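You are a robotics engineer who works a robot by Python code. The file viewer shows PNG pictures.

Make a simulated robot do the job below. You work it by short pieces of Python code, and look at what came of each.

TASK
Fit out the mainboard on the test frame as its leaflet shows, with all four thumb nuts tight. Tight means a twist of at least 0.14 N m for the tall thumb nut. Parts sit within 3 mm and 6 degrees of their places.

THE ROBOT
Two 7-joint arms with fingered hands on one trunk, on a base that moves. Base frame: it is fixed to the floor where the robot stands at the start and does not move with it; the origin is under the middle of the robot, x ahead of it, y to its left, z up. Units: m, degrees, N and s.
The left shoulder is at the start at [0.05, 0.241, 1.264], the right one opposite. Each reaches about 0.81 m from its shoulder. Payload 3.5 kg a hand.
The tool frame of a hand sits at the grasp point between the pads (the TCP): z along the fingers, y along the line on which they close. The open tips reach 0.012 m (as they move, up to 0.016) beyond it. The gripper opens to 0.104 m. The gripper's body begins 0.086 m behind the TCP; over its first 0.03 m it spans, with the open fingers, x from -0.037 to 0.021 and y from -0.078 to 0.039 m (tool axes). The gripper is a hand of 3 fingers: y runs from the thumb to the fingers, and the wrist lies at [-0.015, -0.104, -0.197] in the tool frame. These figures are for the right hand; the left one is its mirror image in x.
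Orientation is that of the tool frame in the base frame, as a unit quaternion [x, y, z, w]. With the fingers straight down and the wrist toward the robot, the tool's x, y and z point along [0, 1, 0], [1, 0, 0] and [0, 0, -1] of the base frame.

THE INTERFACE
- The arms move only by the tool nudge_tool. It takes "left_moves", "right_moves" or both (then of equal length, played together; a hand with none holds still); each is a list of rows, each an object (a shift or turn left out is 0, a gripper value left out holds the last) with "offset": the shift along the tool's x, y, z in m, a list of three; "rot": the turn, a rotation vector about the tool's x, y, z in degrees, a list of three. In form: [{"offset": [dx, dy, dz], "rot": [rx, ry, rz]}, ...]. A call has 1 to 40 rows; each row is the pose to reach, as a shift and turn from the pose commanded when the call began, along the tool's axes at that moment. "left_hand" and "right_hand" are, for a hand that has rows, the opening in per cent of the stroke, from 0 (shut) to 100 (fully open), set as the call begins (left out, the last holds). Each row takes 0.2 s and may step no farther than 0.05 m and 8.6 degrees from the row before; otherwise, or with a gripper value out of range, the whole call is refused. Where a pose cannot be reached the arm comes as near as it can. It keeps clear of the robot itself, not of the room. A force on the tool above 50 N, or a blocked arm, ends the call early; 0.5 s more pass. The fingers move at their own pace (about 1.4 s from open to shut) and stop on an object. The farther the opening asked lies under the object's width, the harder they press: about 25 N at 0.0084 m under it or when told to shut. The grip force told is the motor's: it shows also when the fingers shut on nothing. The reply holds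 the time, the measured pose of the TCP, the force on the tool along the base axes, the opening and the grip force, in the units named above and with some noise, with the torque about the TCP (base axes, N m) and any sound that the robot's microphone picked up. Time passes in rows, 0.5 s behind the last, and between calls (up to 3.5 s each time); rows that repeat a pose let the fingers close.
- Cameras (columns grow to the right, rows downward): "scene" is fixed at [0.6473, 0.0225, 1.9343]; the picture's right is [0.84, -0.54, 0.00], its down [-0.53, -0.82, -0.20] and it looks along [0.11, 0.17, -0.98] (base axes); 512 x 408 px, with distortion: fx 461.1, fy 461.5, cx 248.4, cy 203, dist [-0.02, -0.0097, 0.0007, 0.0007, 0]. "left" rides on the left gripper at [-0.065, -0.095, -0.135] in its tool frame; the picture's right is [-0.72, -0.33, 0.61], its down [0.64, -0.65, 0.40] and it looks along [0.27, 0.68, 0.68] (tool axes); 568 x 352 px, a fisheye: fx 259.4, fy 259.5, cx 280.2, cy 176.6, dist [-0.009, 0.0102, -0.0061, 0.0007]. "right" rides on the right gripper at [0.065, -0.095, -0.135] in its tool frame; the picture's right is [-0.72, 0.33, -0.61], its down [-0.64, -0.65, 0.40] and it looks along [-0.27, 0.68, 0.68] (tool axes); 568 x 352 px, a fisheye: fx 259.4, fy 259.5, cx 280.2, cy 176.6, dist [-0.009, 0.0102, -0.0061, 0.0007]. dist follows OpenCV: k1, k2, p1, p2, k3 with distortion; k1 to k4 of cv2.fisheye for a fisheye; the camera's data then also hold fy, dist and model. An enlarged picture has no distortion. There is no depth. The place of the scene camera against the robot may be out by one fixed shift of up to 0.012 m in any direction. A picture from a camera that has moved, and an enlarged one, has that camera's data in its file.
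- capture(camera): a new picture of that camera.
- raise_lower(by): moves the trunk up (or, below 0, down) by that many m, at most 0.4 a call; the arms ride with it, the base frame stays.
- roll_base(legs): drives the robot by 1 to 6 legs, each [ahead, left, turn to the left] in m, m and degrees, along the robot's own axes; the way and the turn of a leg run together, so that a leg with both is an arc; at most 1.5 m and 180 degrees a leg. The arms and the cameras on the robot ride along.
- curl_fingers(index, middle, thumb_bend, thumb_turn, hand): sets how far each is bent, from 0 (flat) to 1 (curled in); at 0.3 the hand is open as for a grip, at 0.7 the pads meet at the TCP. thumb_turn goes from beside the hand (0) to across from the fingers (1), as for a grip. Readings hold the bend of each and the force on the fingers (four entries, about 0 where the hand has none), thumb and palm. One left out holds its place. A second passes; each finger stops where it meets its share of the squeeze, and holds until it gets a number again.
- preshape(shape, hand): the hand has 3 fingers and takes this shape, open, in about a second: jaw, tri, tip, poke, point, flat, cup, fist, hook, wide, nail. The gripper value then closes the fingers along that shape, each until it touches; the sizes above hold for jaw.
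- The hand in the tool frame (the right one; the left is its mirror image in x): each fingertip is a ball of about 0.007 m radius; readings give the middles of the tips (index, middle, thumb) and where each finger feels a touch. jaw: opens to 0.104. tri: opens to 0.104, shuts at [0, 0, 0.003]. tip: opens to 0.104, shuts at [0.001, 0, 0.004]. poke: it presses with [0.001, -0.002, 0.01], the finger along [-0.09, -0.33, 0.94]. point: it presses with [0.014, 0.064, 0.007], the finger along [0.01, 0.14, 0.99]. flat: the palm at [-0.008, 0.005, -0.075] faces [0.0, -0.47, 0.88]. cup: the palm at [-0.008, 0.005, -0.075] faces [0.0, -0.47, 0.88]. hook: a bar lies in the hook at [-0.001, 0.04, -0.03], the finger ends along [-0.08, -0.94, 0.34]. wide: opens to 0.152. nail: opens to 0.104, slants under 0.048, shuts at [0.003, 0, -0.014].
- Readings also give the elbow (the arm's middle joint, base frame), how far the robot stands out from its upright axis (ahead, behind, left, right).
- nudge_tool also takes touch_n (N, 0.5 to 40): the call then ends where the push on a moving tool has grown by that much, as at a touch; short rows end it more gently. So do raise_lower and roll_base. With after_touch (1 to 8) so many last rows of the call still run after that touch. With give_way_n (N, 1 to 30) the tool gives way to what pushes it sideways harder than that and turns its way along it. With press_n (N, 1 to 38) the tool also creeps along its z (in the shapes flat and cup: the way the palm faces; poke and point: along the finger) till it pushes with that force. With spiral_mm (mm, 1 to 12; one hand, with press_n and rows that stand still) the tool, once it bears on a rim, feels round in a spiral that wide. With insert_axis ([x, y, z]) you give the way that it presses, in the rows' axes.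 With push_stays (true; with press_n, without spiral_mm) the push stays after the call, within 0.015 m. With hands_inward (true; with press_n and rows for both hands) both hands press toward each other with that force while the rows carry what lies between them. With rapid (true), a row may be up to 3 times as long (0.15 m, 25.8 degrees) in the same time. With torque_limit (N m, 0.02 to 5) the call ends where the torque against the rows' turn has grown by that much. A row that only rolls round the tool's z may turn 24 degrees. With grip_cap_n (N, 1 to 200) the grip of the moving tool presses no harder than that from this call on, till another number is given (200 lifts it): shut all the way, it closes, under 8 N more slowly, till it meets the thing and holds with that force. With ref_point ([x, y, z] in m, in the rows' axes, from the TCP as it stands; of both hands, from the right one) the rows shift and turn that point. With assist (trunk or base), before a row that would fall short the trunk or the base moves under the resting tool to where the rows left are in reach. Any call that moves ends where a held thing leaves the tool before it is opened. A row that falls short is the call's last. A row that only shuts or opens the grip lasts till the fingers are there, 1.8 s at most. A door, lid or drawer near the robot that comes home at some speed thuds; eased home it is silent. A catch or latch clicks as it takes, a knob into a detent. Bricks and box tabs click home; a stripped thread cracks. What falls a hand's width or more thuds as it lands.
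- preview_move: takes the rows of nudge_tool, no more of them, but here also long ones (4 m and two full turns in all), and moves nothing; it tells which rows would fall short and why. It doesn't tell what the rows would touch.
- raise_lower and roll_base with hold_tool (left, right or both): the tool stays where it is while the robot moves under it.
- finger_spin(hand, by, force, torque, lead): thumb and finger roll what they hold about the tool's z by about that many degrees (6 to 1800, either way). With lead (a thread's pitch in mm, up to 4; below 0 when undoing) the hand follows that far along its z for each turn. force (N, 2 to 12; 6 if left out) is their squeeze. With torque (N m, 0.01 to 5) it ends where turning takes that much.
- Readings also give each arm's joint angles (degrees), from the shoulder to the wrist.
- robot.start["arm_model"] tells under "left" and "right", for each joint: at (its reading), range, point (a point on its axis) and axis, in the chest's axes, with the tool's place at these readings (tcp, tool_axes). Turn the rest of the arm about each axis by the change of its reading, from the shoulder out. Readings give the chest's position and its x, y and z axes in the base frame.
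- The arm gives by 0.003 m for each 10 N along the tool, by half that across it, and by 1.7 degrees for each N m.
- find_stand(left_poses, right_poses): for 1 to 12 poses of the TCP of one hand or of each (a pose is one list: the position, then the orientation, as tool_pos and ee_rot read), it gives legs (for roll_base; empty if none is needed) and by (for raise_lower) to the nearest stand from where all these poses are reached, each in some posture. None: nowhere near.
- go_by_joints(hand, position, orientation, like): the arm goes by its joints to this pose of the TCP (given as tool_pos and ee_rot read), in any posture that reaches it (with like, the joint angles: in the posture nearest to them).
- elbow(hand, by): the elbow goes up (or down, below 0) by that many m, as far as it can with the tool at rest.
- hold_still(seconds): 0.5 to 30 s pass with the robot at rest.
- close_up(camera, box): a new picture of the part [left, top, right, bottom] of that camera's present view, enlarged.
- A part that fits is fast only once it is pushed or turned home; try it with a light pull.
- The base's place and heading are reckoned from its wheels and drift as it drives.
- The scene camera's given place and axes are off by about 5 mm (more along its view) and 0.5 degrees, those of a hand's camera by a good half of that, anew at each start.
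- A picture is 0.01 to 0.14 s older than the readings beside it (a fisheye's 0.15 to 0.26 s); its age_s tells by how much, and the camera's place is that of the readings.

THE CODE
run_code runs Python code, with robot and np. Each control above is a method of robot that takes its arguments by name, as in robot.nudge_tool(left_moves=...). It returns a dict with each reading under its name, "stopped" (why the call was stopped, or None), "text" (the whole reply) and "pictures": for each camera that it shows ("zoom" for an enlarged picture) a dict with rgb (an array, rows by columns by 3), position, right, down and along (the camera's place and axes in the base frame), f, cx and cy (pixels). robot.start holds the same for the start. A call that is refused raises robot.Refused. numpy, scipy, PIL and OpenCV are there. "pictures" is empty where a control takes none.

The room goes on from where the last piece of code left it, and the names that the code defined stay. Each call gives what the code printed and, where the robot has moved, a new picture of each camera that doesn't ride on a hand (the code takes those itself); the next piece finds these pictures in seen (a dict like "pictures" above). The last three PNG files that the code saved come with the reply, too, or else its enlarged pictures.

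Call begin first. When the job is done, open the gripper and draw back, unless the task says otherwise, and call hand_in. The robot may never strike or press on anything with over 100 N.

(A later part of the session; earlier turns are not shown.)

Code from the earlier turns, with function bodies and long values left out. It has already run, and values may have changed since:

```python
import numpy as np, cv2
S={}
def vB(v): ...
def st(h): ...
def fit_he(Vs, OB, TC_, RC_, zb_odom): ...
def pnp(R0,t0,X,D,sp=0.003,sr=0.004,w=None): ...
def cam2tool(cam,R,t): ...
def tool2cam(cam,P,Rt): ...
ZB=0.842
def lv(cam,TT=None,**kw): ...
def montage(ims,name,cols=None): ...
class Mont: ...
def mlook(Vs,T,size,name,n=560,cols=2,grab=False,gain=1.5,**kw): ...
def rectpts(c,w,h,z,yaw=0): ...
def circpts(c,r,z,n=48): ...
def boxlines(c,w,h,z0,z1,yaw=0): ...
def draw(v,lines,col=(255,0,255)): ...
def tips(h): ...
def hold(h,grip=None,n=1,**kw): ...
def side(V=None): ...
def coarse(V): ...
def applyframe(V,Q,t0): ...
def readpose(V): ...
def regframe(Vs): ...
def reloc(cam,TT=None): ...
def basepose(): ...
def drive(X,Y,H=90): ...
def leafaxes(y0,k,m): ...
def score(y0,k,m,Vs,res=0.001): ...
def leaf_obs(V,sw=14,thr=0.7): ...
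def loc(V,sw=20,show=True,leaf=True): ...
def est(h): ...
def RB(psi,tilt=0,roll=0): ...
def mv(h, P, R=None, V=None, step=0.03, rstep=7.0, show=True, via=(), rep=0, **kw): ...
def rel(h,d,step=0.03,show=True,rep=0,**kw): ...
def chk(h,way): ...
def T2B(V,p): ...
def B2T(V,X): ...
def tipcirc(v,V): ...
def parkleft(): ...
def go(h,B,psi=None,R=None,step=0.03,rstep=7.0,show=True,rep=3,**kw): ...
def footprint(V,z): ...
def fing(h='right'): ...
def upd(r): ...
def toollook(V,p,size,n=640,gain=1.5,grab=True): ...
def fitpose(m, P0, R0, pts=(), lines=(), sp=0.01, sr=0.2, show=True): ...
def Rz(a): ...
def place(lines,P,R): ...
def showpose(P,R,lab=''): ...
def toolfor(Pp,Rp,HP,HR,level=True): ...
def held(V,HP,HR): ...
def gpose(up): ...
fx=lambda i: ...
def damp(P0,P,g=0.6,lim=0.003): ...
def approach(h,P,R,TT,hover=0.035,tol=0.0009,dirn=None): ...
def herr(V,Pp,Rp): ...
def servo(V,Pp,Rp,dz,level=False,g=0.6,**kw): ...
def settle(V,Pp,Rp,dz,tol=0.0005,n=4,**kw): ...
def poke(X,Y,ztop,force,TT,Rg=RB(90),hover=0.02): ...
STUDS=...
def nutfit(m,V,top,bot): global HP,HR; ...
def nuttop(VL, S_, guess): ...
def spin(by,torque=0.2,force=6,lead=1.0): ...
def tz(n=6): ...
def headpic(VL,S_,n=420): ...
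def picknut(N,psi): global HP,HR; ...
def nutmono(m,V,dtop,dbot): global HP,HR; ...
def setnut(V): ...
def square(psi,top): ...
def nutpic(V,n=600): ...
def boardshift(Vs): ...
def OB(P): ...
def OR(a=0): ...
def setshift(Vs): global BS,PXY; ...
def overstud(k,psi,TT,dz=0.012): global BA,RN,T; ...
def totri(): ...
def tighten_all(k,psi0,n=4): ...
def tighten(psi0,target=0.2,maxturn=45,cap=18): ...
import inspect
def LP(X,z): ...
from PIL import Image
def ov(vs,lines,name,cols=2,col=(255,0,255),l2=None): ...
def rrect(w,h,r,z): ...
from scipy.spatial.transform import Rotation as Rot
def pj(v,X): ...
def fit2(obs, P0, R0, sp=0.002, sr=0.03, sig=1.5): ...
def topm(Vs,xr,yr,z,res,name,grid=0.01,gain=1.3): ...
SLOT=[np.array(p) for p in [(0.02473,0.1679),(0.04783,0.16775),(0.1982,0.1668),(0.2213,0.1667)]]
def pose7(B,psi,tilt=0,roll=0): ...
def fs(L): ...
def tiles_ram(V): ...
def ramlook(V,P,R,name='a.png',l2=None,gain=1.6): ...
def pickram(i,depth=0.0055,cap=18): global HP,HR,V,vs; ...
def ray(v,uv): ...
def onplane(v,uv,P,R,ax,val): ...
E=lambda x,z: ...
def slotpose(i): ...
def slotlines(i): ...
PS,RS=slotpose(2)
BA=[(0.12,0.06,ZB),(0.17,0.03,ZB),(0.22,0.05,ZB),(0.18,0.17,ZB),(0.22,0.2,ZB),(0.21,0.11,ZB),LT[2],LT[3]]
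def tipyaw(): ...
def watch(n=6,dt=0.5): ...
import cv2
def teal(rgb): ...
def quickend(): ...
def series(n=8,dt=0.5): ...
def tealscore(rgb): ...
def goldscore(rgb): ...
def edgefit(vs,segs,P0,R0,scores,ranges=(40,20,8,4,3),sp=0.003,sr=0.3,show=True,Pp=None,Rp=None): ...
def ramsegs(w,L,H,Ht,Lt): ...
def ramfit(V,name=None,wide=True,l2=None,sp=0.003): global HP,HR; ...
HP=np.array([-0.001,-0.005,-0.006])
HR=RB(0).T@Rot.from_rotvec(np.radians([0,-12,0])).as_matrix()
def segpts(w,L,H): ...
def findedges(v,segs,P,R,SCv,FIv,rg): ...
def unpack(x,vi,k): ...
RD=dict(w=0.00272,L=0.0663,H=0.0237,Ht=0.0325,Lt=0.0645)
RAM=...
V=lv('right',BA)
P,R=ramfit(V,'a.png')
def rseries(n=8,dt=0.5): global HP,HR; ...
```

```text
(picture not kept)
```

```python
def slotpose(i): return np.array([SLOT[i][0],SLOT[i][1],ZB+0.0325]),Rz(-0.34)
def tabends(P,R,PS,RS):
    return np.array([RS.T@(P+R@np.array([0,y,-RD['Ht']])-PS-RS@np.array([0,y,-RD['Ht']])) for y in (RD['Lt'],-RD['Lt'])])
def rmeas(name=None,wide=False,l2=None):
    global V
    V=lv('right',BA,show=False); P,R=ramfit(V,name,wide=wide,l2=l2)
    e=tabends(P,R,PS,RS); print('  tab err back/front',(e*1000).round(1).tolist(),'F',vB(S['right_ft_force']).round(1),V.loc,S['stopped']); return P,R,e
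def rmove(dz,g=0.6,gr=1.0,step=0.004,off=(0,0),**kw):
    P,R=held(V,HP,HR); b=np.array([0,0,-RD['Ht']])
    Rn=Rot.from_rotvec(gr*Rot.from_matrix(RS@R.T).as_rotvec()).as_matrix()@R
    cur_=P+R@b; tgt=PS+RS@b+[off[0],off[1],dz]
    new=damp(cur_,tgt,g); Pt,Rt=toolfor(new-Rn@b,Rn,HP,HR,level=False)
    return mv('right',Pt,Rt,V,step=step,rstep=3,rep=2,show=False,**kw)
PS,RS=slotpose(2)
rel('right',(0,0,0.06),step=0.012,show=False)
Pt,Rt=toolfor(PS+[0,0,0.045],RS,HP,HR,level=False)
mv('right',Pt,Rt,step=0.012,rstep=3,rep=3)
rmeas(wide=True)
rmove(0.02,g=1,step=0.006)
P,R,e=rmeas('a.png',l2=slotlines(2)); fing()
```

```text
right B [199.9 168.3 914.3] psi 7.5 z [ 0.056 -0.021 -0.998] F [ 0.4 -0.   0. ] T [ 0.02 -0.01  0.01] open 0.0015 grip 5.0 q [60, 33, -67, 86, 29, -116, 122] elb [ 278.  -61. 1119.] stop None
edges [(25, -0.0), (10, -0.1), (25, -0.3), (18, -0.1), (15, 0.4), (13, 0.1), (3, -0.0), (9, 0.0), (3, 0.2), (10, -0.0)] mad 0.22 sd [0.39 0.16 0.41] [0.42 0.29 0.33]
stick in tool [-0.1 -1.6 -5.5] rot [ 1.5  2.4 -7.5] world [ 0.3 -0.8 -0.1] [197.9 167.5 919.6]
  tab err back/front [[-0.1, 0.9, 45.4], [0.4, 0.9, 44.7]] F [ 0.4 -0.   0. ] True None
edges [(25, -0.1), (10, 0.1), (11, -0.3), (18, 0.1), (10, 1.1), (12, -0.2), (3, -0.1), (10, 0.0), (3, -0.5), (10, 0.1)] mad 0.27 sd [0.44 0.18 0.45] [0.46 0.33 0.39]
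stick in tool [-0.1 -1.5 -5.8] rot [ 1.7  3.2 -7.5] world [ 0.   1.1 -0.4] [199.4 166.3 895.5]
  tab err back/front [[0.7, -0.5, 21.0], [0.5, -0.5, 20.9]] F [ 0.4  0.5 -1.1] True None
jaw open 0.0015 grip 5.3 ff [2.4, 2.8, 0.1, 0.0, 5.2, 0.0] tips [[6.2, 7.3, 3.6], [-10.3, 5.7, 1.4], [-0.9, -10.7, 2.9]] touch [[0.0072, 0.002, 0.0043], [-0.0103, 0.0, 0.0022], [-0.0022, -0.0051, 0.0041]]
at 1578 s; pictures: scene, a.png
```

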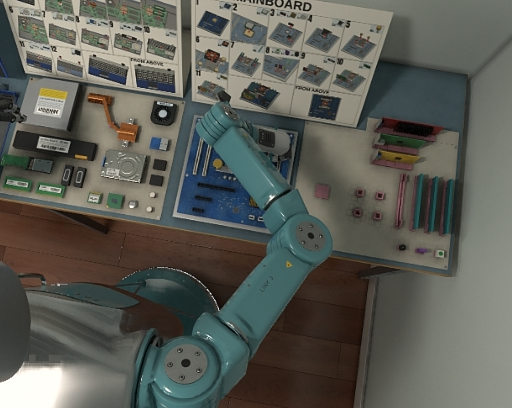

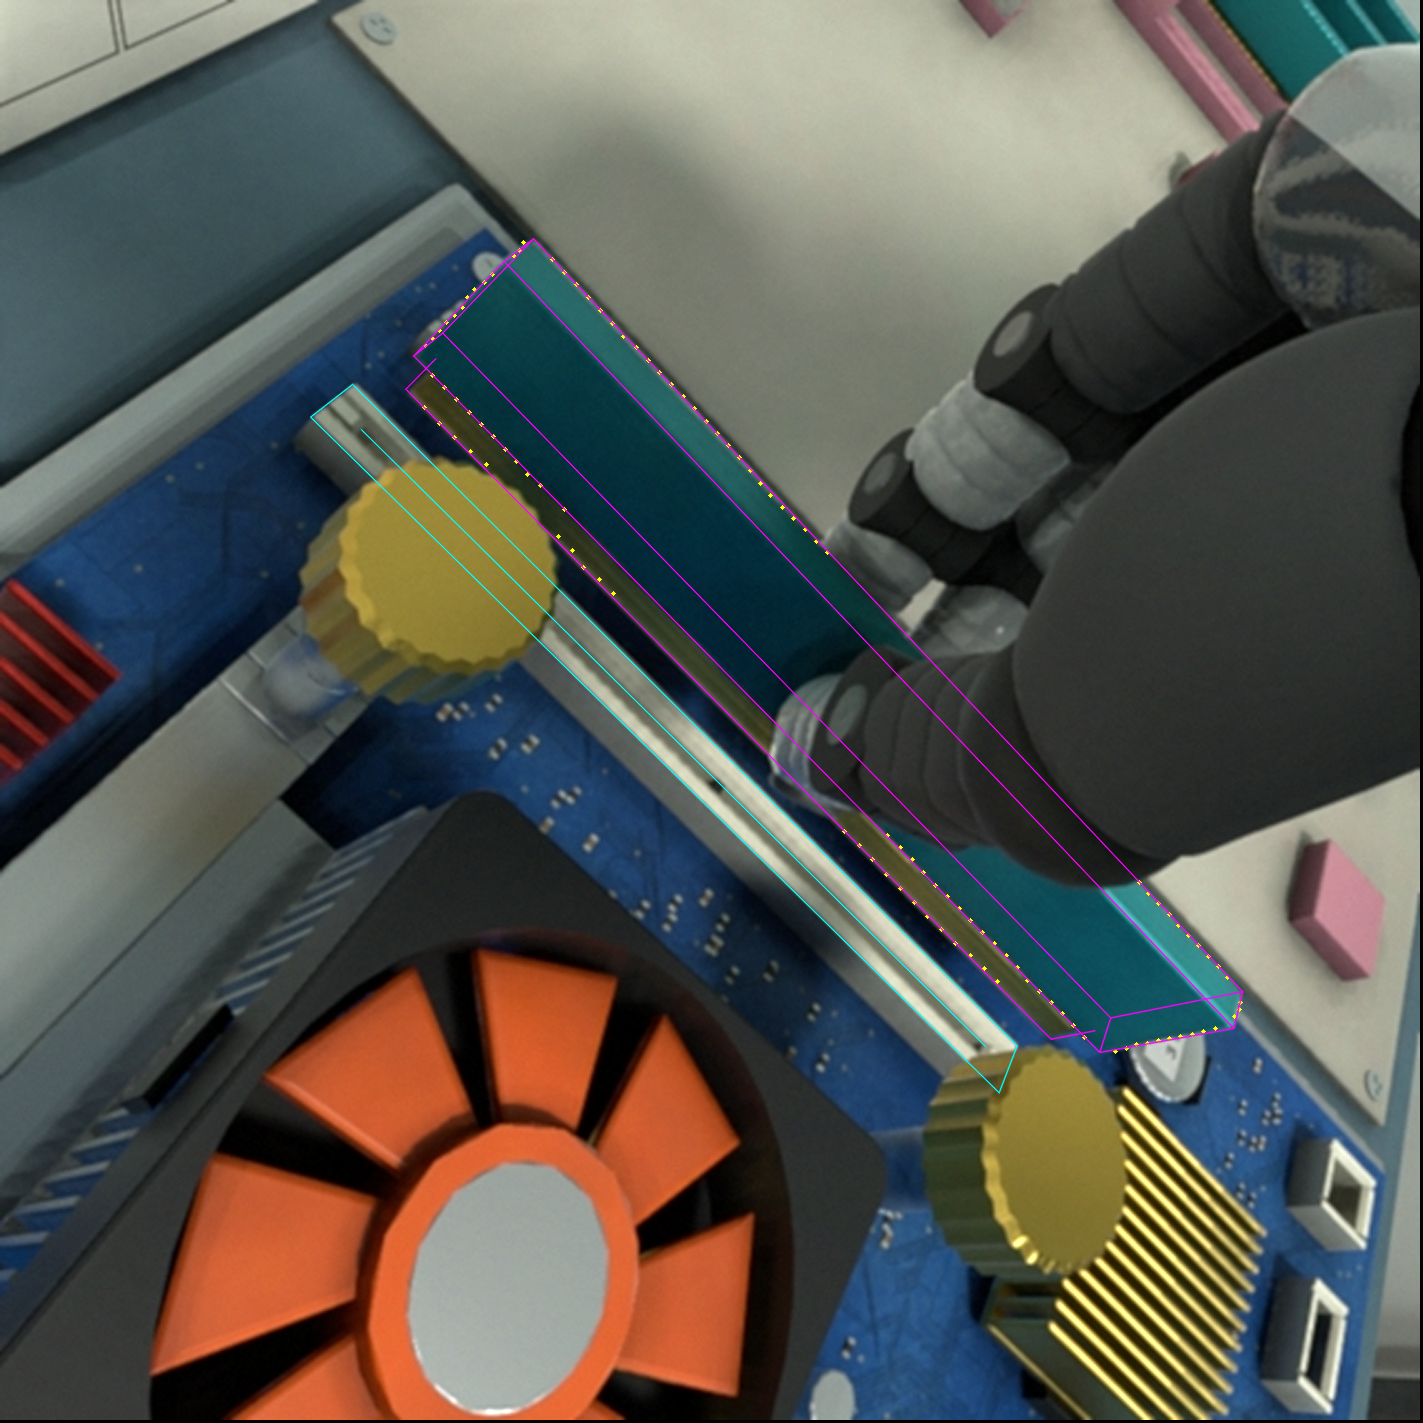

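```python
def tealscore(rgb):
    f=cv2.GaussianBlur(rgb.astype(np.float32),(0,0),0.7)+2
    R_,G_,B_=f[...,0],f[...,1],f[...,2]
    a=np.clip(((G_-R_)/(G_+R_)-0.17)/0.08,0,1); b=np.clip((G_/B_-0.64)/0.07,0,1)*np.clip((1.25-G_/B_)/0.08,0,1)
    return a*b
def rsettle(dz,n=5,tol=0.0005):
    for i in range(n):
        rmove(dz,g=0.55,gr=0.6,step=0.003,touch_n=2)
        P,R,e=rmeas()
        if np.abs(e[:,:2]).max()<tol and abs(e[:,2].mean()-dz)<0.0012: break
    return P,R,e
rmove(0.012,g=0.6,gr=0.6,step=0.004); rmeas()
P,R,e=rsettle(0.009)
vs=ramlook(V,P,R,'a.png',l2=slotlines(2),gain=2)
```

```text
edges [(15, -0.7), (5, -0.3), (14, -2.0), (18, -0.4), (3, 0.9), (15, 1.1), (2, -1.3), (9, 0.4), (3, 0.9), (6, -0.4)] mad 0.91 sd [0.88 0.17 0.88] [0.72 0.56 0.66]
stick in tool [ -1.3  -5.5 -12.1] rot [ 7.9  2.9 -3.4] world [6.3 0.9 3.9] [192.6 164.3 892.8]
  tab err back/front [[-10.9, 0.4, 25.6], [-1.6, 1.6, 11.4]] F [ 0.1 -0.1 -1. ] True None
edges [(18, -0.4), (9, -4.4), (12, -1.6), (19, -0.7), (9, 0.8), (15, 0.4), (2, -2.6), (8, 1.1), (3, 1.2), (10, -0.2)] mad 0.79 sd [0.88 0.23 0.81] [0.6  0.6  0.52]
stick in tool [ -1.   -6.7 -14.1] rot [10.1  3.6 -1.8] world [6.6 1.3 4.6] [193.6 165.8 890.9]
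  tab err back/front [[-11.0, 2.0, 24.1], [-0.0, 3.3, 9.2]] F [-0.8 -0.7 -0.3] True stopped in row 3 (right hand): the force on the tool changed by as much as was asked; the commanded pose now lies on the row's line, as far along as the tool got
edges [(20, -0.0), (10, -0.1), (13, -0.8), (19, -2.1), (8, 1.9), (15, 0.3), (2, -3.7), (9, 0.6), (1, -3.9), (10, 0.3)] mad 0.64 sd [0.8  0.16 0.68] [0.47 0.51 0.48]
stick in tool [ -1.   -5.2 -13.6] rot [ 8.5  6.9 -2. ] world [3.9 4.4 3.5] [195.5 166.5 890.1]
  tab err back/front [[-9.4, 1.5, 20.3], [-1.2, 2.1, 11.3]] F [ 0.2 -0.9  0.6] True stopped in row 2 (right hand): the force on the tool changed by as much as was asked; the commanded pose now lies on the row's line, as far along as the tool got
edges [(22, -0.0), (11, -0.3), (12, -0.3), (19, -0.6), (9, 1.5), (16, 0.3), (1, -1.4), (9, 0.2), 0, (5, 0.1)] mad 0.47 sd [0.78 0.16 0.67] [0.45 0.55 0.43]
stick in tool [ -1.1  -7.1 -14.8] rot [ 9.5  5.8 -1.2] world [4.2 2.8 3.6] [193.8 166.6 890.7]
  tab err back/front [[-10.3, 1.8, 21.1], [-1.7, 2.4, 11.4]] F [ 0.1 -0.1 -0.7] True stopped in row 2 (right hand): the force on the tool changed by as much as was asked; the commanded pose now lies on the row's line, as far along as the tool got
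edges [(24, -0.0), (10, -0.8), (11, -0.3), (18, -0.7), (8, 1.2), (15, 0.3), (3, -2.1), (10, 0.4), (2, 0.9), (10, -0.1)] mad 0.64 sd [0.75 0.13 0.67] [0.5  0.55 0.44]
stick in tool [ -0.8  -4.1 -10.4] rot [ 8.1  5.3 -2.3] world [1.9 1.2 1.7] [196.3 167.1 886.3]
  tab err back/front [[-4.9, 1.3, 14.0], [-0.3, 1.5, 9.6]] F [0.  0.6 0.9] True stopped in row 2 (right hand): the force on the tool changed by as much as was asked; the commanded pose now lies on the row's line, as far along as the tool got
edges [(25, -0.1), (9, -0.4), (11, -0.2), (18, -0.9), (8, 1.9), (15, 0.3), (3, -2.1), (9, 0.2), (3, -0.1), (9, 0.1)] mad 0.45 sd [0.7  0.16 0.57] [0.43 0.52 0.42]
stick in tool [ -0.8  -3.8 -10.7] rot [10.   7.5 -0.4] world [2.3 2.6 2.2] [196.9 167.4 886.1]
  tab err back/front [[-5.7, 1.8, 14.3], [0.0, 2.0, 9.1]] F [-1.3  1.3  2.6] True None
at 1584 s; pictures: scene, a.png
```

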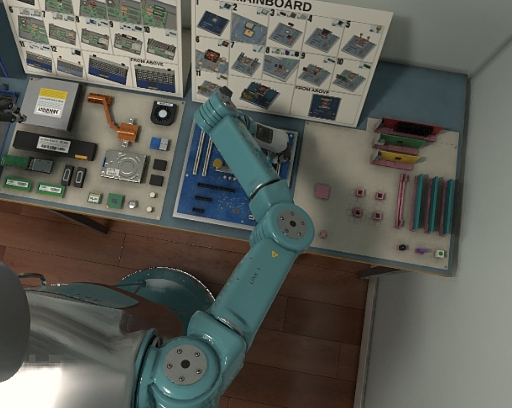

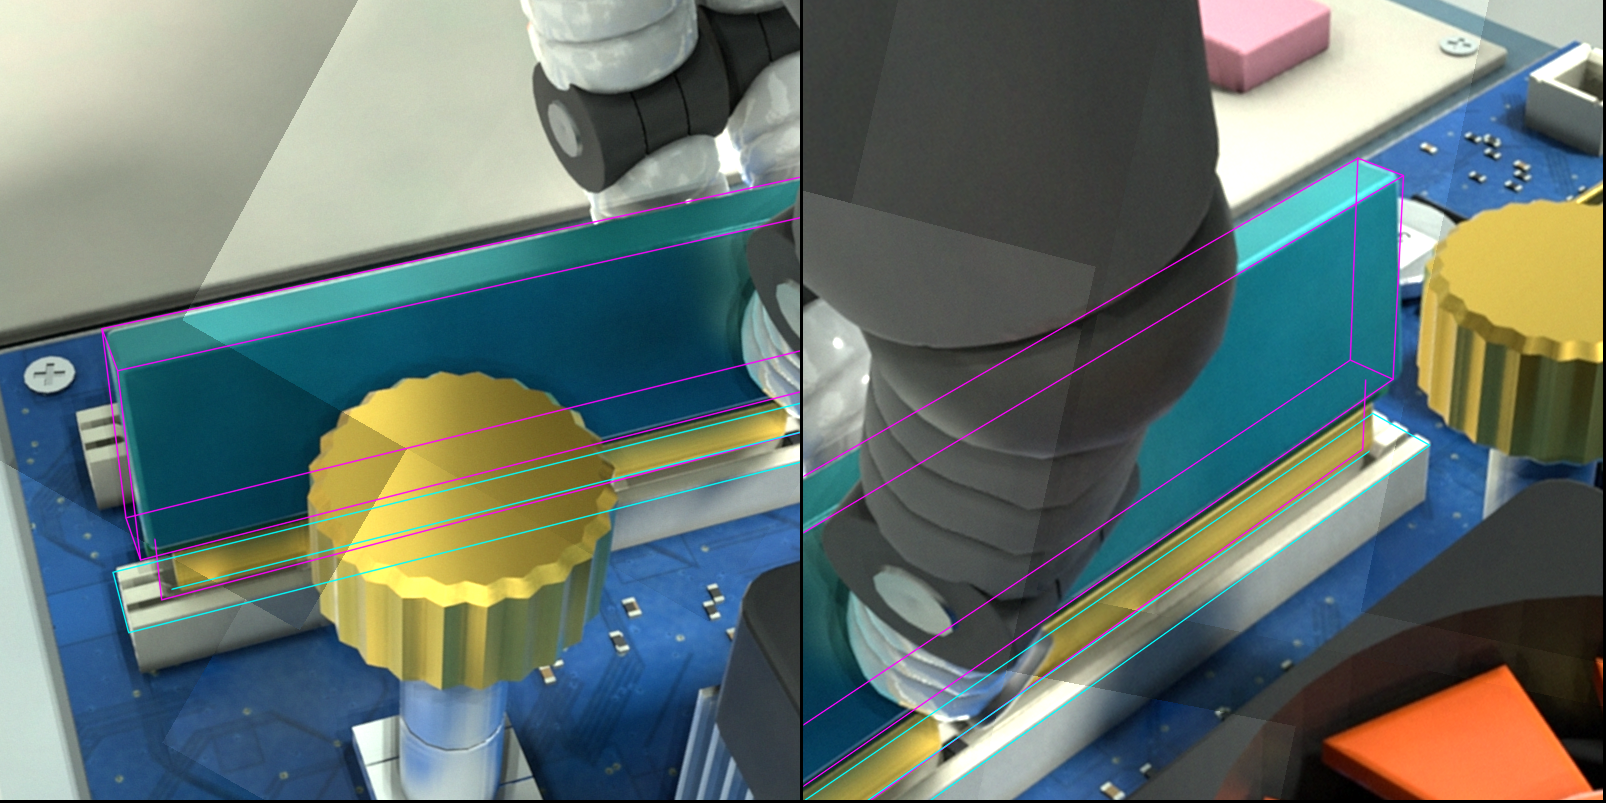

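```python
HP0=np.array([-0.0001,-0.0014,-0.0055]); HR0=RB(0).T@Rot.from_rotvec(np.radians([1.3,2.9,-7.7])).as_matrix()
P0,R0=held(V,HP0,HR0); print(P0,np.degrees(Rot.from_matrix(R0).as_rotvec()), tabends(P0,R0,PS,RS)*1000); st('right'); fing()
vs=[V.look(PS+np.array([0,y,-0.016]),0.06,gain=2,up=np.array([0,0,1.])) for y in (0.048,-0.05)]
vs2=[V.look(PS+np.array([0,y,-0.025]),0.03,gain=2,up=np.array([0,0,1.])) for y in (0.06,-0.06)]
Mont(vs+vs2,'a.png')
```

```text
[0.1998 0.1675 0.8811] [-5.9863 -2.6702 -5.0686] [[ 8.4313 -3.2591  0.2406]
 [-2.4958 -2.1194 13.4062]]
right B [203.2 167.2 876.7] psi 3.0 z [ 0.094 -0.128 -0.987] F [-1.3  1.3  2.6] T [0.02 0.04 0.  ] open 0.0018 grip 5.3 q [60, 26, -69, 70, 29, -114, 121] elb [ 243.  -50. 1112.] stop None
jaw open 0.0018 grip 5.3 ff [1.7, 3.8, 0.1, 0.0, 6.8, 0.1] tips [[6.2, 7.3, 3.6], [-11.2, 6.4, 3.5], [-1.4, -11.3, 3.2]] touch [[0.0057, 0.0015, 0.0033], [-0.0095, 0.0006, 0.0021], [-0.0008, -0.0054, 0.0038]]
at 1584 s; pictures: a.png
```

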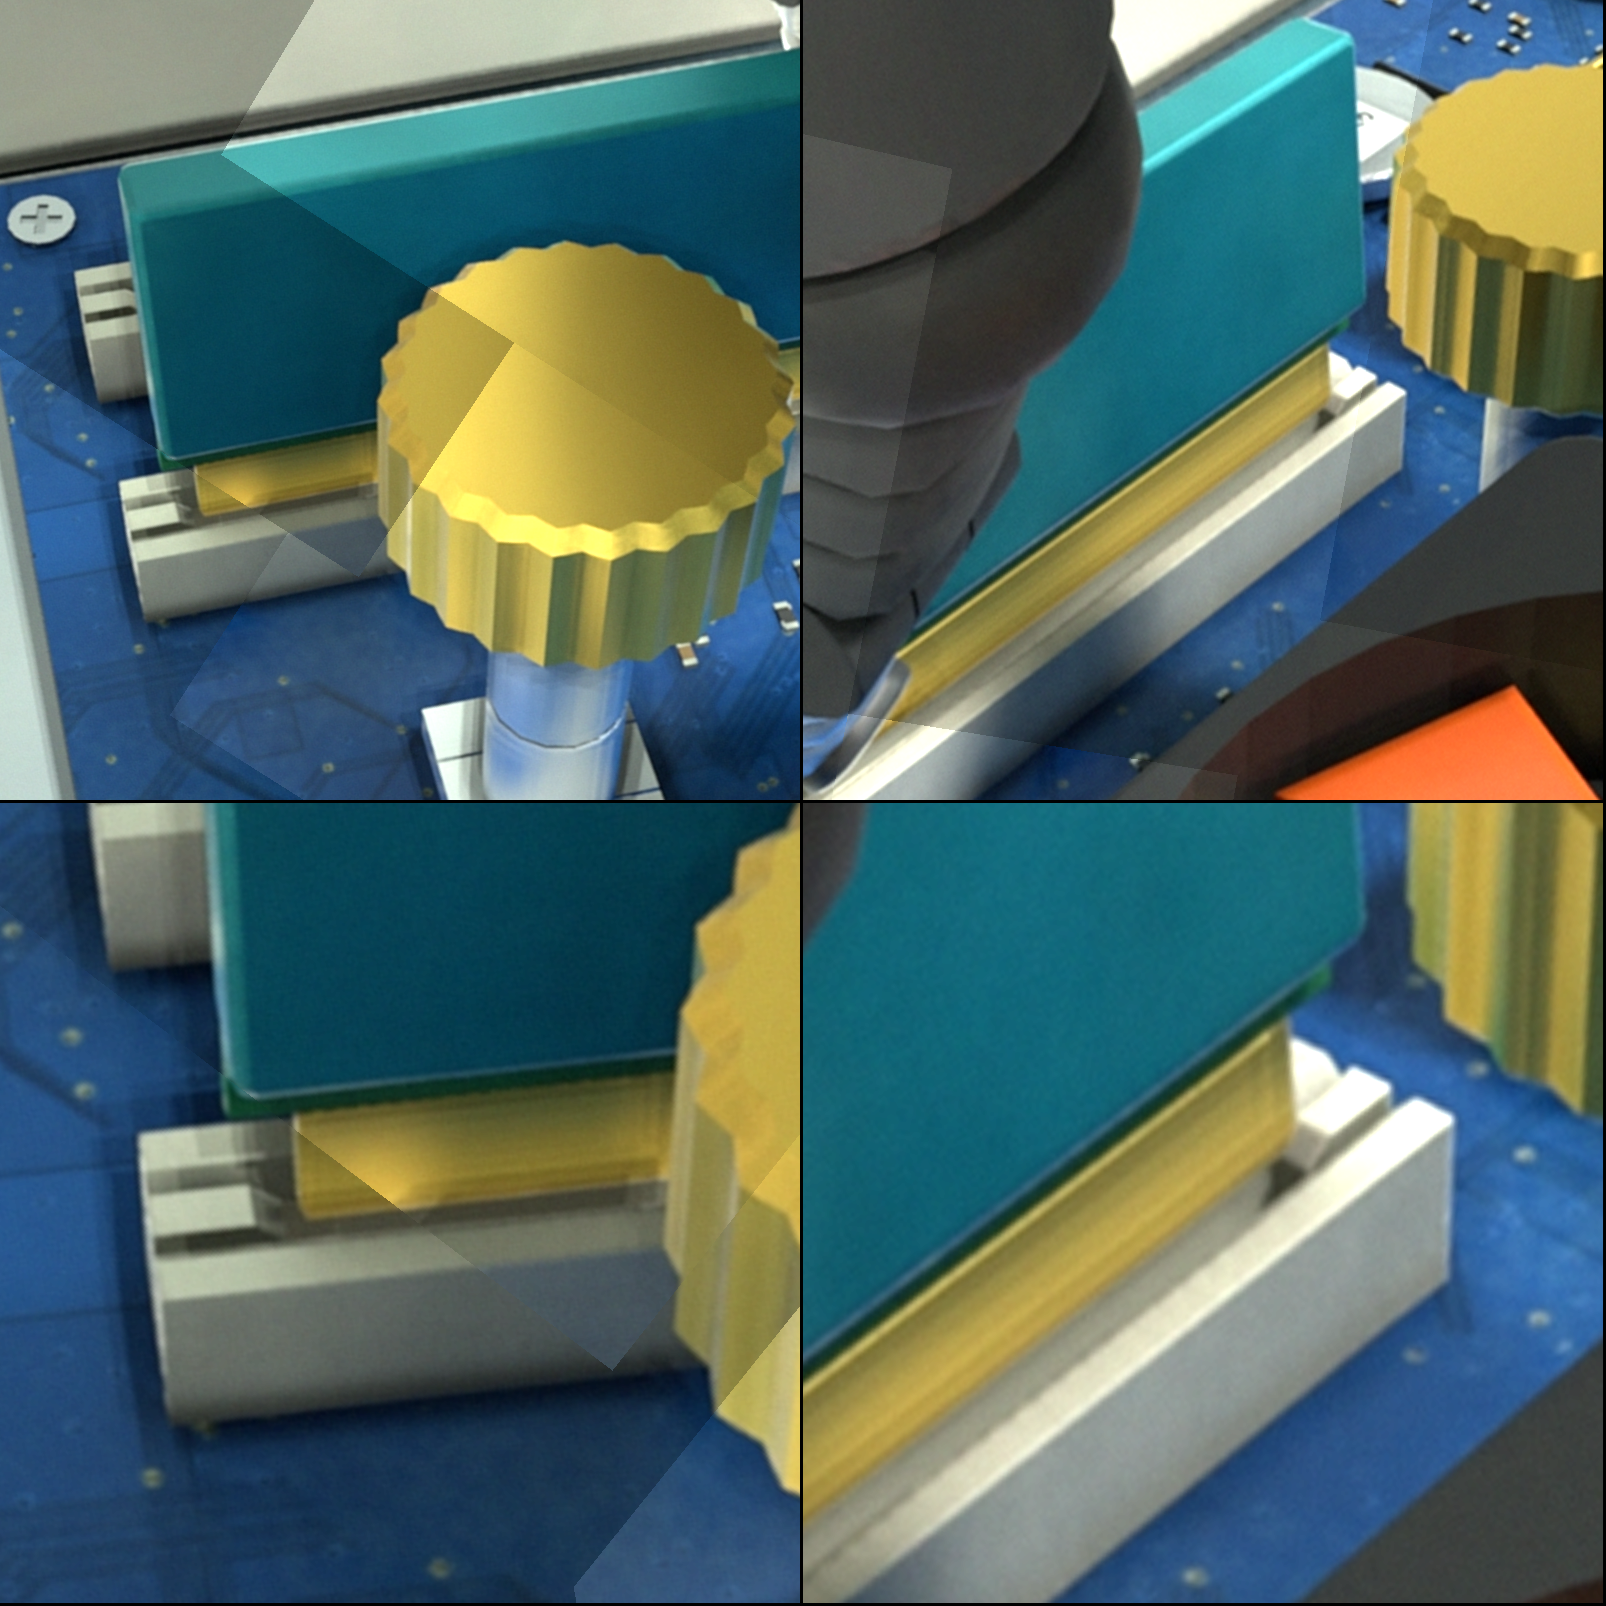

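```python
a,b=vs; c,d=vs2; w,L,H,Ht,Lt=0.0028,0.0663,0.0238,0.0325,0.0645
obs=[(a,(120,167),(w,L,0)),(a,(171,459),(-w,L,-H)),(a,(700,62),E(w,0)),(a,(370,425),E(-w,-H)),(c,(660,373),E(-0.0007,-Ht)),(c,(320,416),E(-0.0007,-Ht)),
 (b,(502,16),(w,-L,0)),(b,(552,41),(-w,-L,0)),(b,(563,300),(-w,-L,-H)),(b,(147,597),E(-w,-H)),(d,(97,642),E(-0.0007,-Ht)),(d,(470,358),E(-0.0007,-Ht))]
P2,R2=fit2(obs,PS+[0,0,0.007],RS,sp=0.004,sr=0.2,sig=2)
print(tabends(P2,R2,PS,RS)*1000, np.degrees(Rot.from_matrix(R2).as_rotvec()), B2T(V,P2))
print('tab corners',onplane(c,(303,417),P2,R2,0,-0.0007)*1000,onplane(d,(492,342),P2,R2,0,-0.0007)*1000)
ov(vs+vs2,place(RAM,P2,R2),'a.png',l2=slotlines(2))
```

```text
res [ 2.  -0.6 -1.   3.5  3.3 -1.3  0.4 -4.2 -6.1 -1.9  2.5 -5.6  1.   4.4  7.2  2.7 -3.5] 
 dP(model) mm [ 2.85 -0.35  0.46] +- [0.33 0.11 0.33] dR [-0.52  4.38 -0.18] +- [0.26 0.24 0.23]
[[ 0.5402 -0.644   6.9654]
 [ 0.1896 -0.638   8.1539]] [-0.5087  4.3822 -0.5157] [-0.0014 -0.0001 -0.0061]
tab corners [ -0.7     64.2767 -32.6854] [ -0.7    -63.8122 -32.7532]
at 1584 s; pictures: a.png
```

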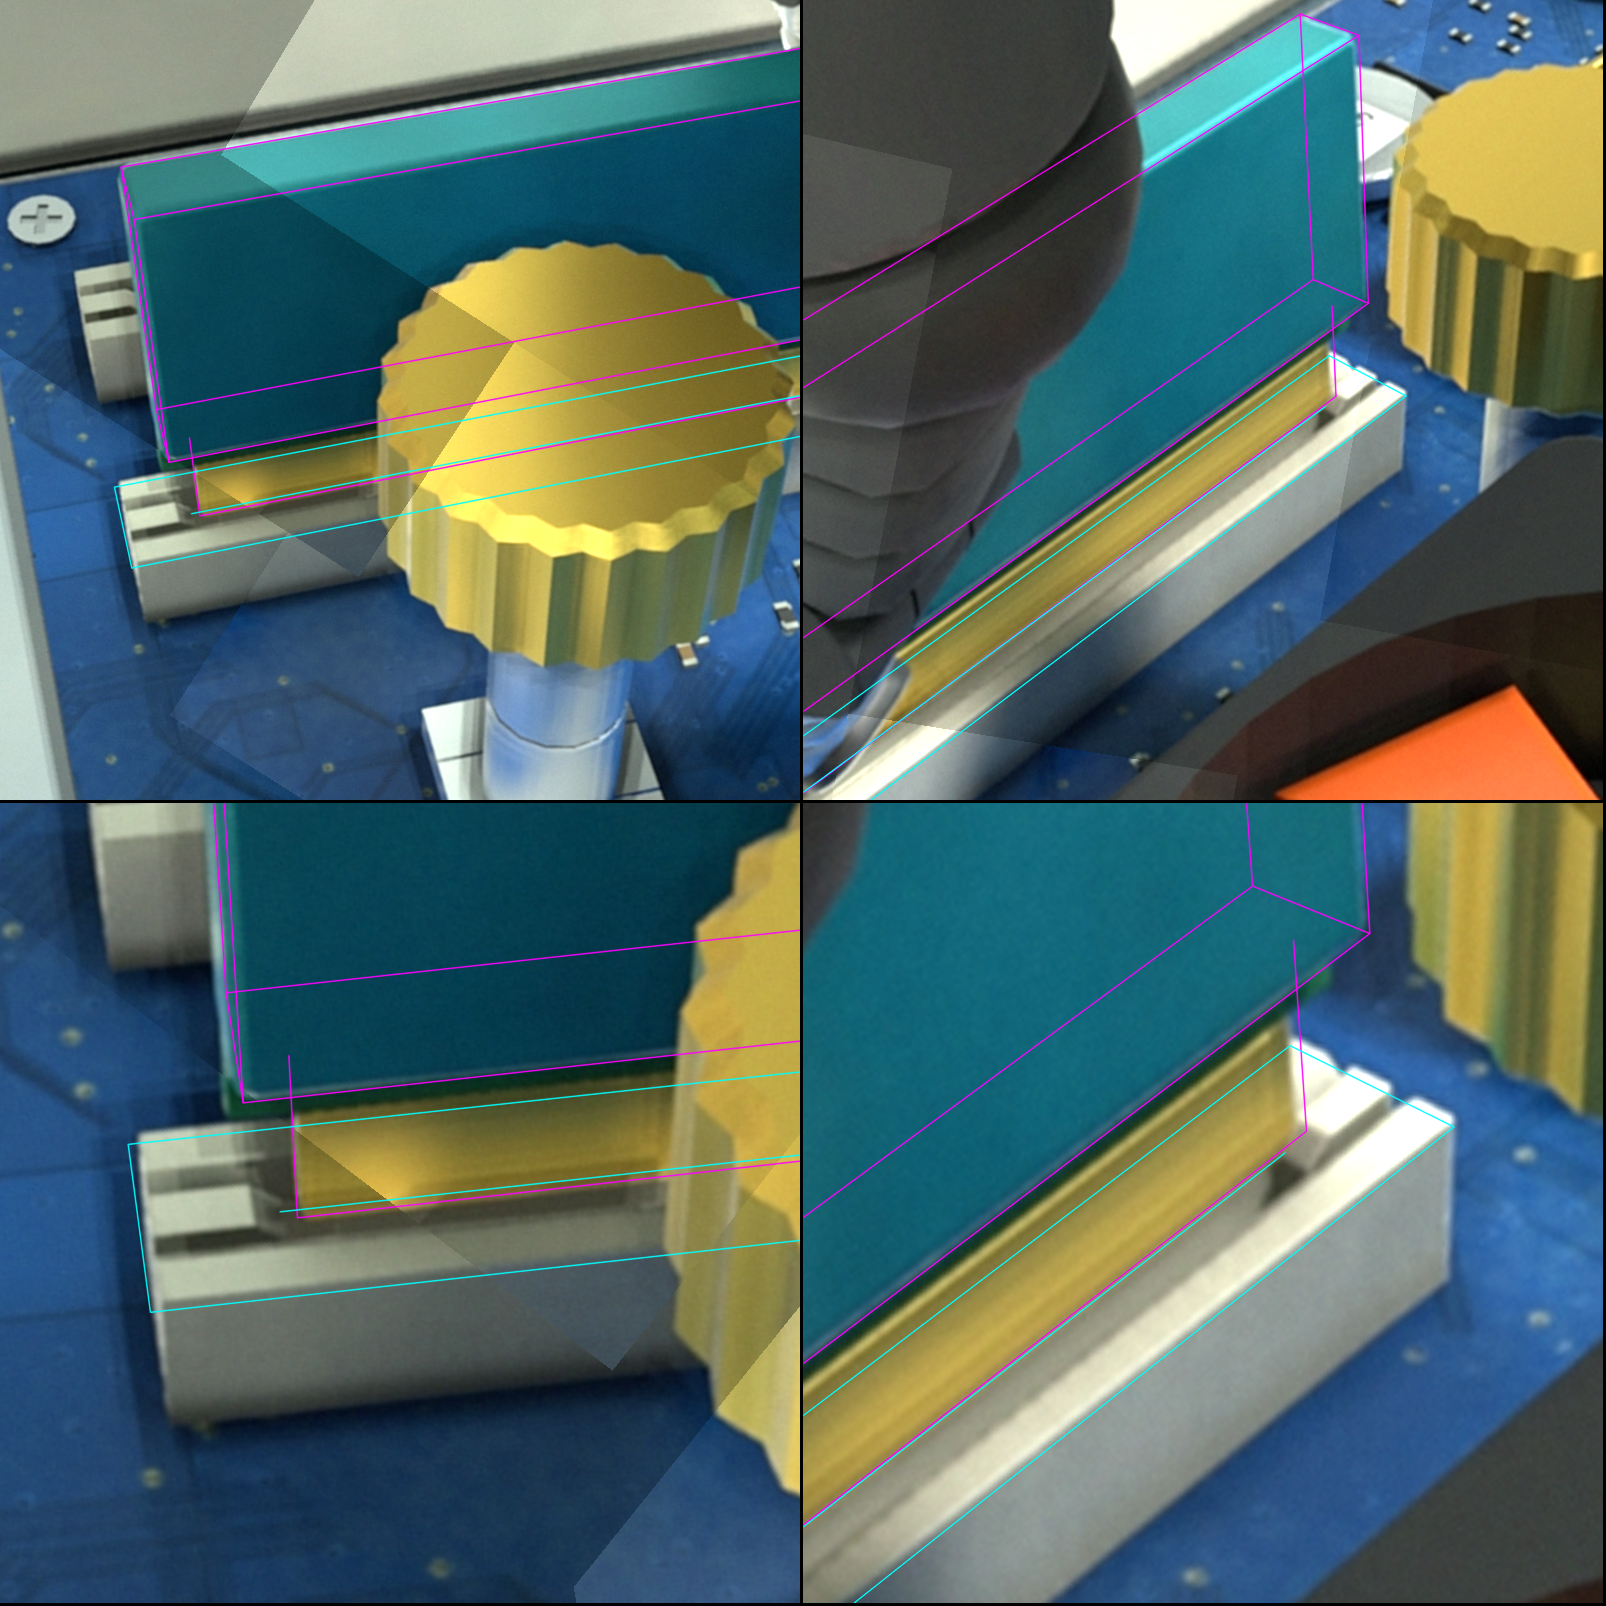

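```python
HP=B2T(V,P2); HR=V.Rt.T@R2
rel('right',(-0.002,0.0007,0.0),step=0.0007,rep=2)
r=rel('right',(0,0,-0.004),step=0.0007,rep=2,touch_n=3.5)
V=lv('right',BA); fing()
def slotpic(name='a.png',P=None,R=None,i=2):
    global vs
    vs=[V.look(PS+np.array([0,y,-0.016]),0.06,gain=2,up=np.array([0,0,1.])) for y in (0.048,-0.05)]
    if P is None: P,R=held(V,HP,HR)
    print('tab err',(tabends(P,R,PS,RS)*1000).round(1).tolist())
    ov(vs,place(RAM,P,R),name)
slotpic()
```

```text
right B [201.3 167.6 875.5] psi 3.1 z [ 0.093 -0.125 -0.988] F [-0.   2.   2.7] T [-0.03  0.01  0.02] open 0.0019 grip 4.6 q [60, 26, -69, 70, 29, -114, 121] elb [ 243.  -51. 1110.] stop None
right B [201.4 168.  875.2] psi 3.0 z [ 0.093 -0.13  -0.987] F [-0.2 -0.6  1.8] T [0.02 0.02 0.02] open 0.0019 grip 5.4 q [60, 25, -69, 70, 29, -114, 121] elb [ 241.  -49. 1110.] stop stopped in row 6 (right hand): the force on the tool changed by as much as was asked; the commanded pose now lies on the row's line, as far along as the tool got
loc right [33, 54] rms 0.34 sd [0.1  0.11 0.14] tcp [200.86 166.73 874.94] vs read [-1.  -0.4 -0.6] rot [0.1  0.04 0.06]
jaw open 0.0019 grip 5.4 ff [2.2, 3.6, 0.0, 0.1, 6.5, 0.1] tips [[6.2, 7.3, 3.6], [-11.2, 6.4, 3.5], [-1.6, -10.3, 3.7]] touch [[0.0057, 0.0022, 0.0029], [-0.0098, 0.0007, 0.001], [-0.001, -0.0052, 0.0039]]
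tab err [[-0.1, -0.9, 6.1], [-0.7, -0.9, 7.3]]
at 1587 s; pictures: scene, a.png
```

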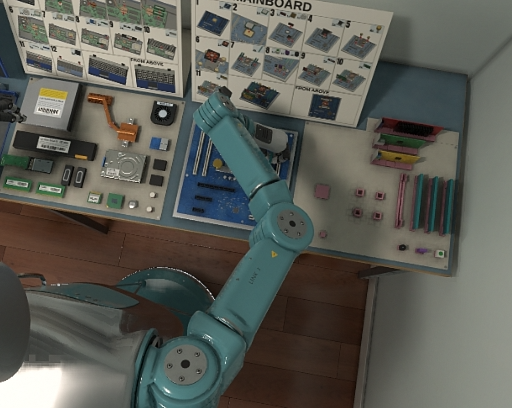

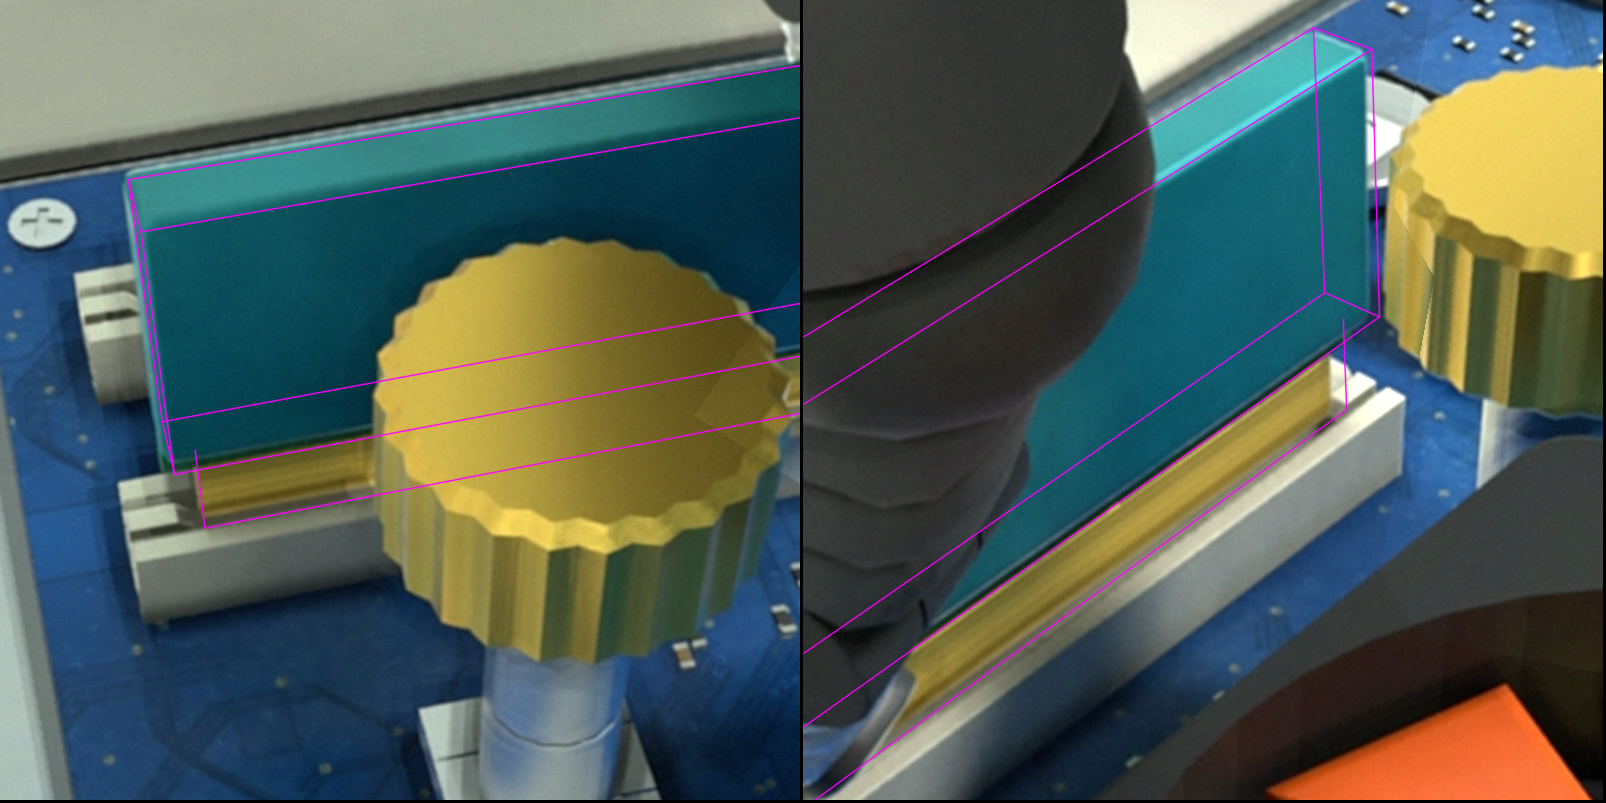

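```python
def tealscore(rgb):
    f=cv2.GaussianBlur(rgb.astype(np.float32),(0,0),0.7)+1
    R_,G_,B_=f[...,0],f[...,1],f[...,2]; q=(G_-R_)/(G_+R_); gb=G_/B_
    a=np.clip((q-0.16)/0.08,0,1)*np.clip((gb-0.80)/0.08,0,1)*np.clip((1.25-gb)/0.08,0,1)
    b=np.clip((q-0.60)/0.1,0,1)*np.clip((gb-0.55)/0.08,0,1)*np.clip((1.25-gb)/0.08,0,1)
    return np.maximum(a,b)
def occl(v,X,extra=()):
    m=np.zeros(v['rgb'].shape[:2],np.uint8); dist=np.linalg.norm(X-v['position'])
    for k in STUDS:
        c=OB(STUDS[k])
        if (c[0]-X[0])*(v['position'][0]-X[0])<=0: continue
        pts=np.vstack([circpts(c[:2],0.0125,ZB+0.056),circpts(c[:2],0.0125,ZB+0.041)])
        if ((pts-v['position'])@v['along']).min()<0.02: continue
        cv2.fillConvexPoly(m,cv2.convexHull(pj(v,pts).astype(np.int32)),1)
    for pts in extra: cv2.fillConvexPoly(m,cv2.convexHull(pj(v,pts).astype(np.int32)),1)
    return m
EXTRA=[]
def ramfit(V,name=None,wide=False,l2=None,sp=0.002,tab=True,sr=0.1):
    global HP,HR,FITOK
    P0,R0=held(V,HP,HR)
    V.tile(P0+R0@np.array([0,0.012,-0.015]),0.15); t=V.tiles[-1]
    m=cv2.dilate(occl(t,P0,EXTRA),np.ones((5,5),np.uint8))>0
    def nanm(f): 
        def g(rgb):
            s=f(rgb).astype(float); s[m]=np.nan; return s
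        return g
    segs=ramsegs(**RD)
    if not tab: segs=segs[:4]+segs[6:]
    P,R,obs=edgefit([t],segs,P0,R0,[nanm(tealscore),nanm(goldscore)],ranges=(40,25,12,6,4,3) if wide else (10,6,4,3),sp=sp,sr=sr)
    FITOK=EMAD<0.36 and len(obs)>70
    if FITOK: HP=B2T(V,P); HR=V.Rt.T@R
    print('OK' if FITOK else 'BAD','in tool',(B2T(V,P)*1000).round(1),'rot',np.degrees(Rot.from_matrix(RB(0)@V.Rt.T@R).as_rotvec()).round(1),'world',np.degrees(Rot.from_matrix(R).as_rotvec()).round(1),(P*1000).round(1))
    if name:
        w=dict(t); k=2.5; w['rgb']=np.clip(cv2.resize(t['rgb'],None,fx=k,fy=k,interpolation=cv2.INTER_CUBIC)*1.6,0,255).astype(np.uint8)
        w.update(f=t['f']*k,cx=(t['cx']+0.5)*k-0.5,cy=(t['cy']+0.5)*k-0.5,w=w['rgb'].shape[1],h=w['rgb'].shape[0])
        for o in obs: cv2.circle(w['rgb'],tuple(int(round(a)) for a in (o[2]+0.5)*k-0.5),2,(255,255,0),-1)
        ov([w],place(RAM,P,R),name,l2=l2)
    return (P,R) if FITOK else (P0,R0)
src=inspect.getsource(edgefit)
src=src.replace("cs=np.r_[0,np.cumsum(pr)]; ii=np.arange(8,len(s)-8); sc=((cs[ii]-cs[ii-6])-(cs[ii+7]-cs[ii+1]))/6",
 "ii=np.arange(8,len(s)-8); cv_=np.convolve(pr,np.ones(6)/6,'valid'); sc=np.nan_to_num(cv_[ii-6]-cv_[ii+1],nan=-1)")
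src=src.replace("    P,R=P0.copy(),R0.copy();","    global EMAD; EMAD=9\n    P,R=P0.copy(),R0.copy();").replace("    if show:\n","    EMAD=np.median(np.abs(r))\n    if show:\n")
exec(src); EFSRC=src
rel('right',(0,0,0.0035),step=0.001,rep=2)
P,R,e=rmeas('a.png',l2=slotlines(2))
```

```text
right B [200.2 167.7 878.1] psi 3.0 z [ 0.093 -0.13  -0.987] F [-0.1  0.1 -0.6] T [0.01 0.01 0.01] open 0.0019 grip 4.5 q [60, 26, -69, 70, 29, -115, 121] elb [ 245.  -51. 1110.] stop None
edges [(25, -0.0), (9, -0.3), (7, -0.0), (15, -0.4), (4, 0.1), (14, 0.3), (3, -0.1), (10, 0.2), (3, 0.1), 0] mad 0.32 sd [0.61 0.11 0.55] [0.48 0.44 0.44]
OK in tool [-0.3  0.2 -5.5] rot [ 5.5  5.2 -5.9] world [-1.9 -0.3 -3.4] [200.4 167.  883.5]
  tab err back/front [[5.7, -1.0, 6.9], [-1.1, -0.7, 11.1]] F [-0.1  0.1 -0.6] True None
at 1588 s; pictures: scene, a.png
```

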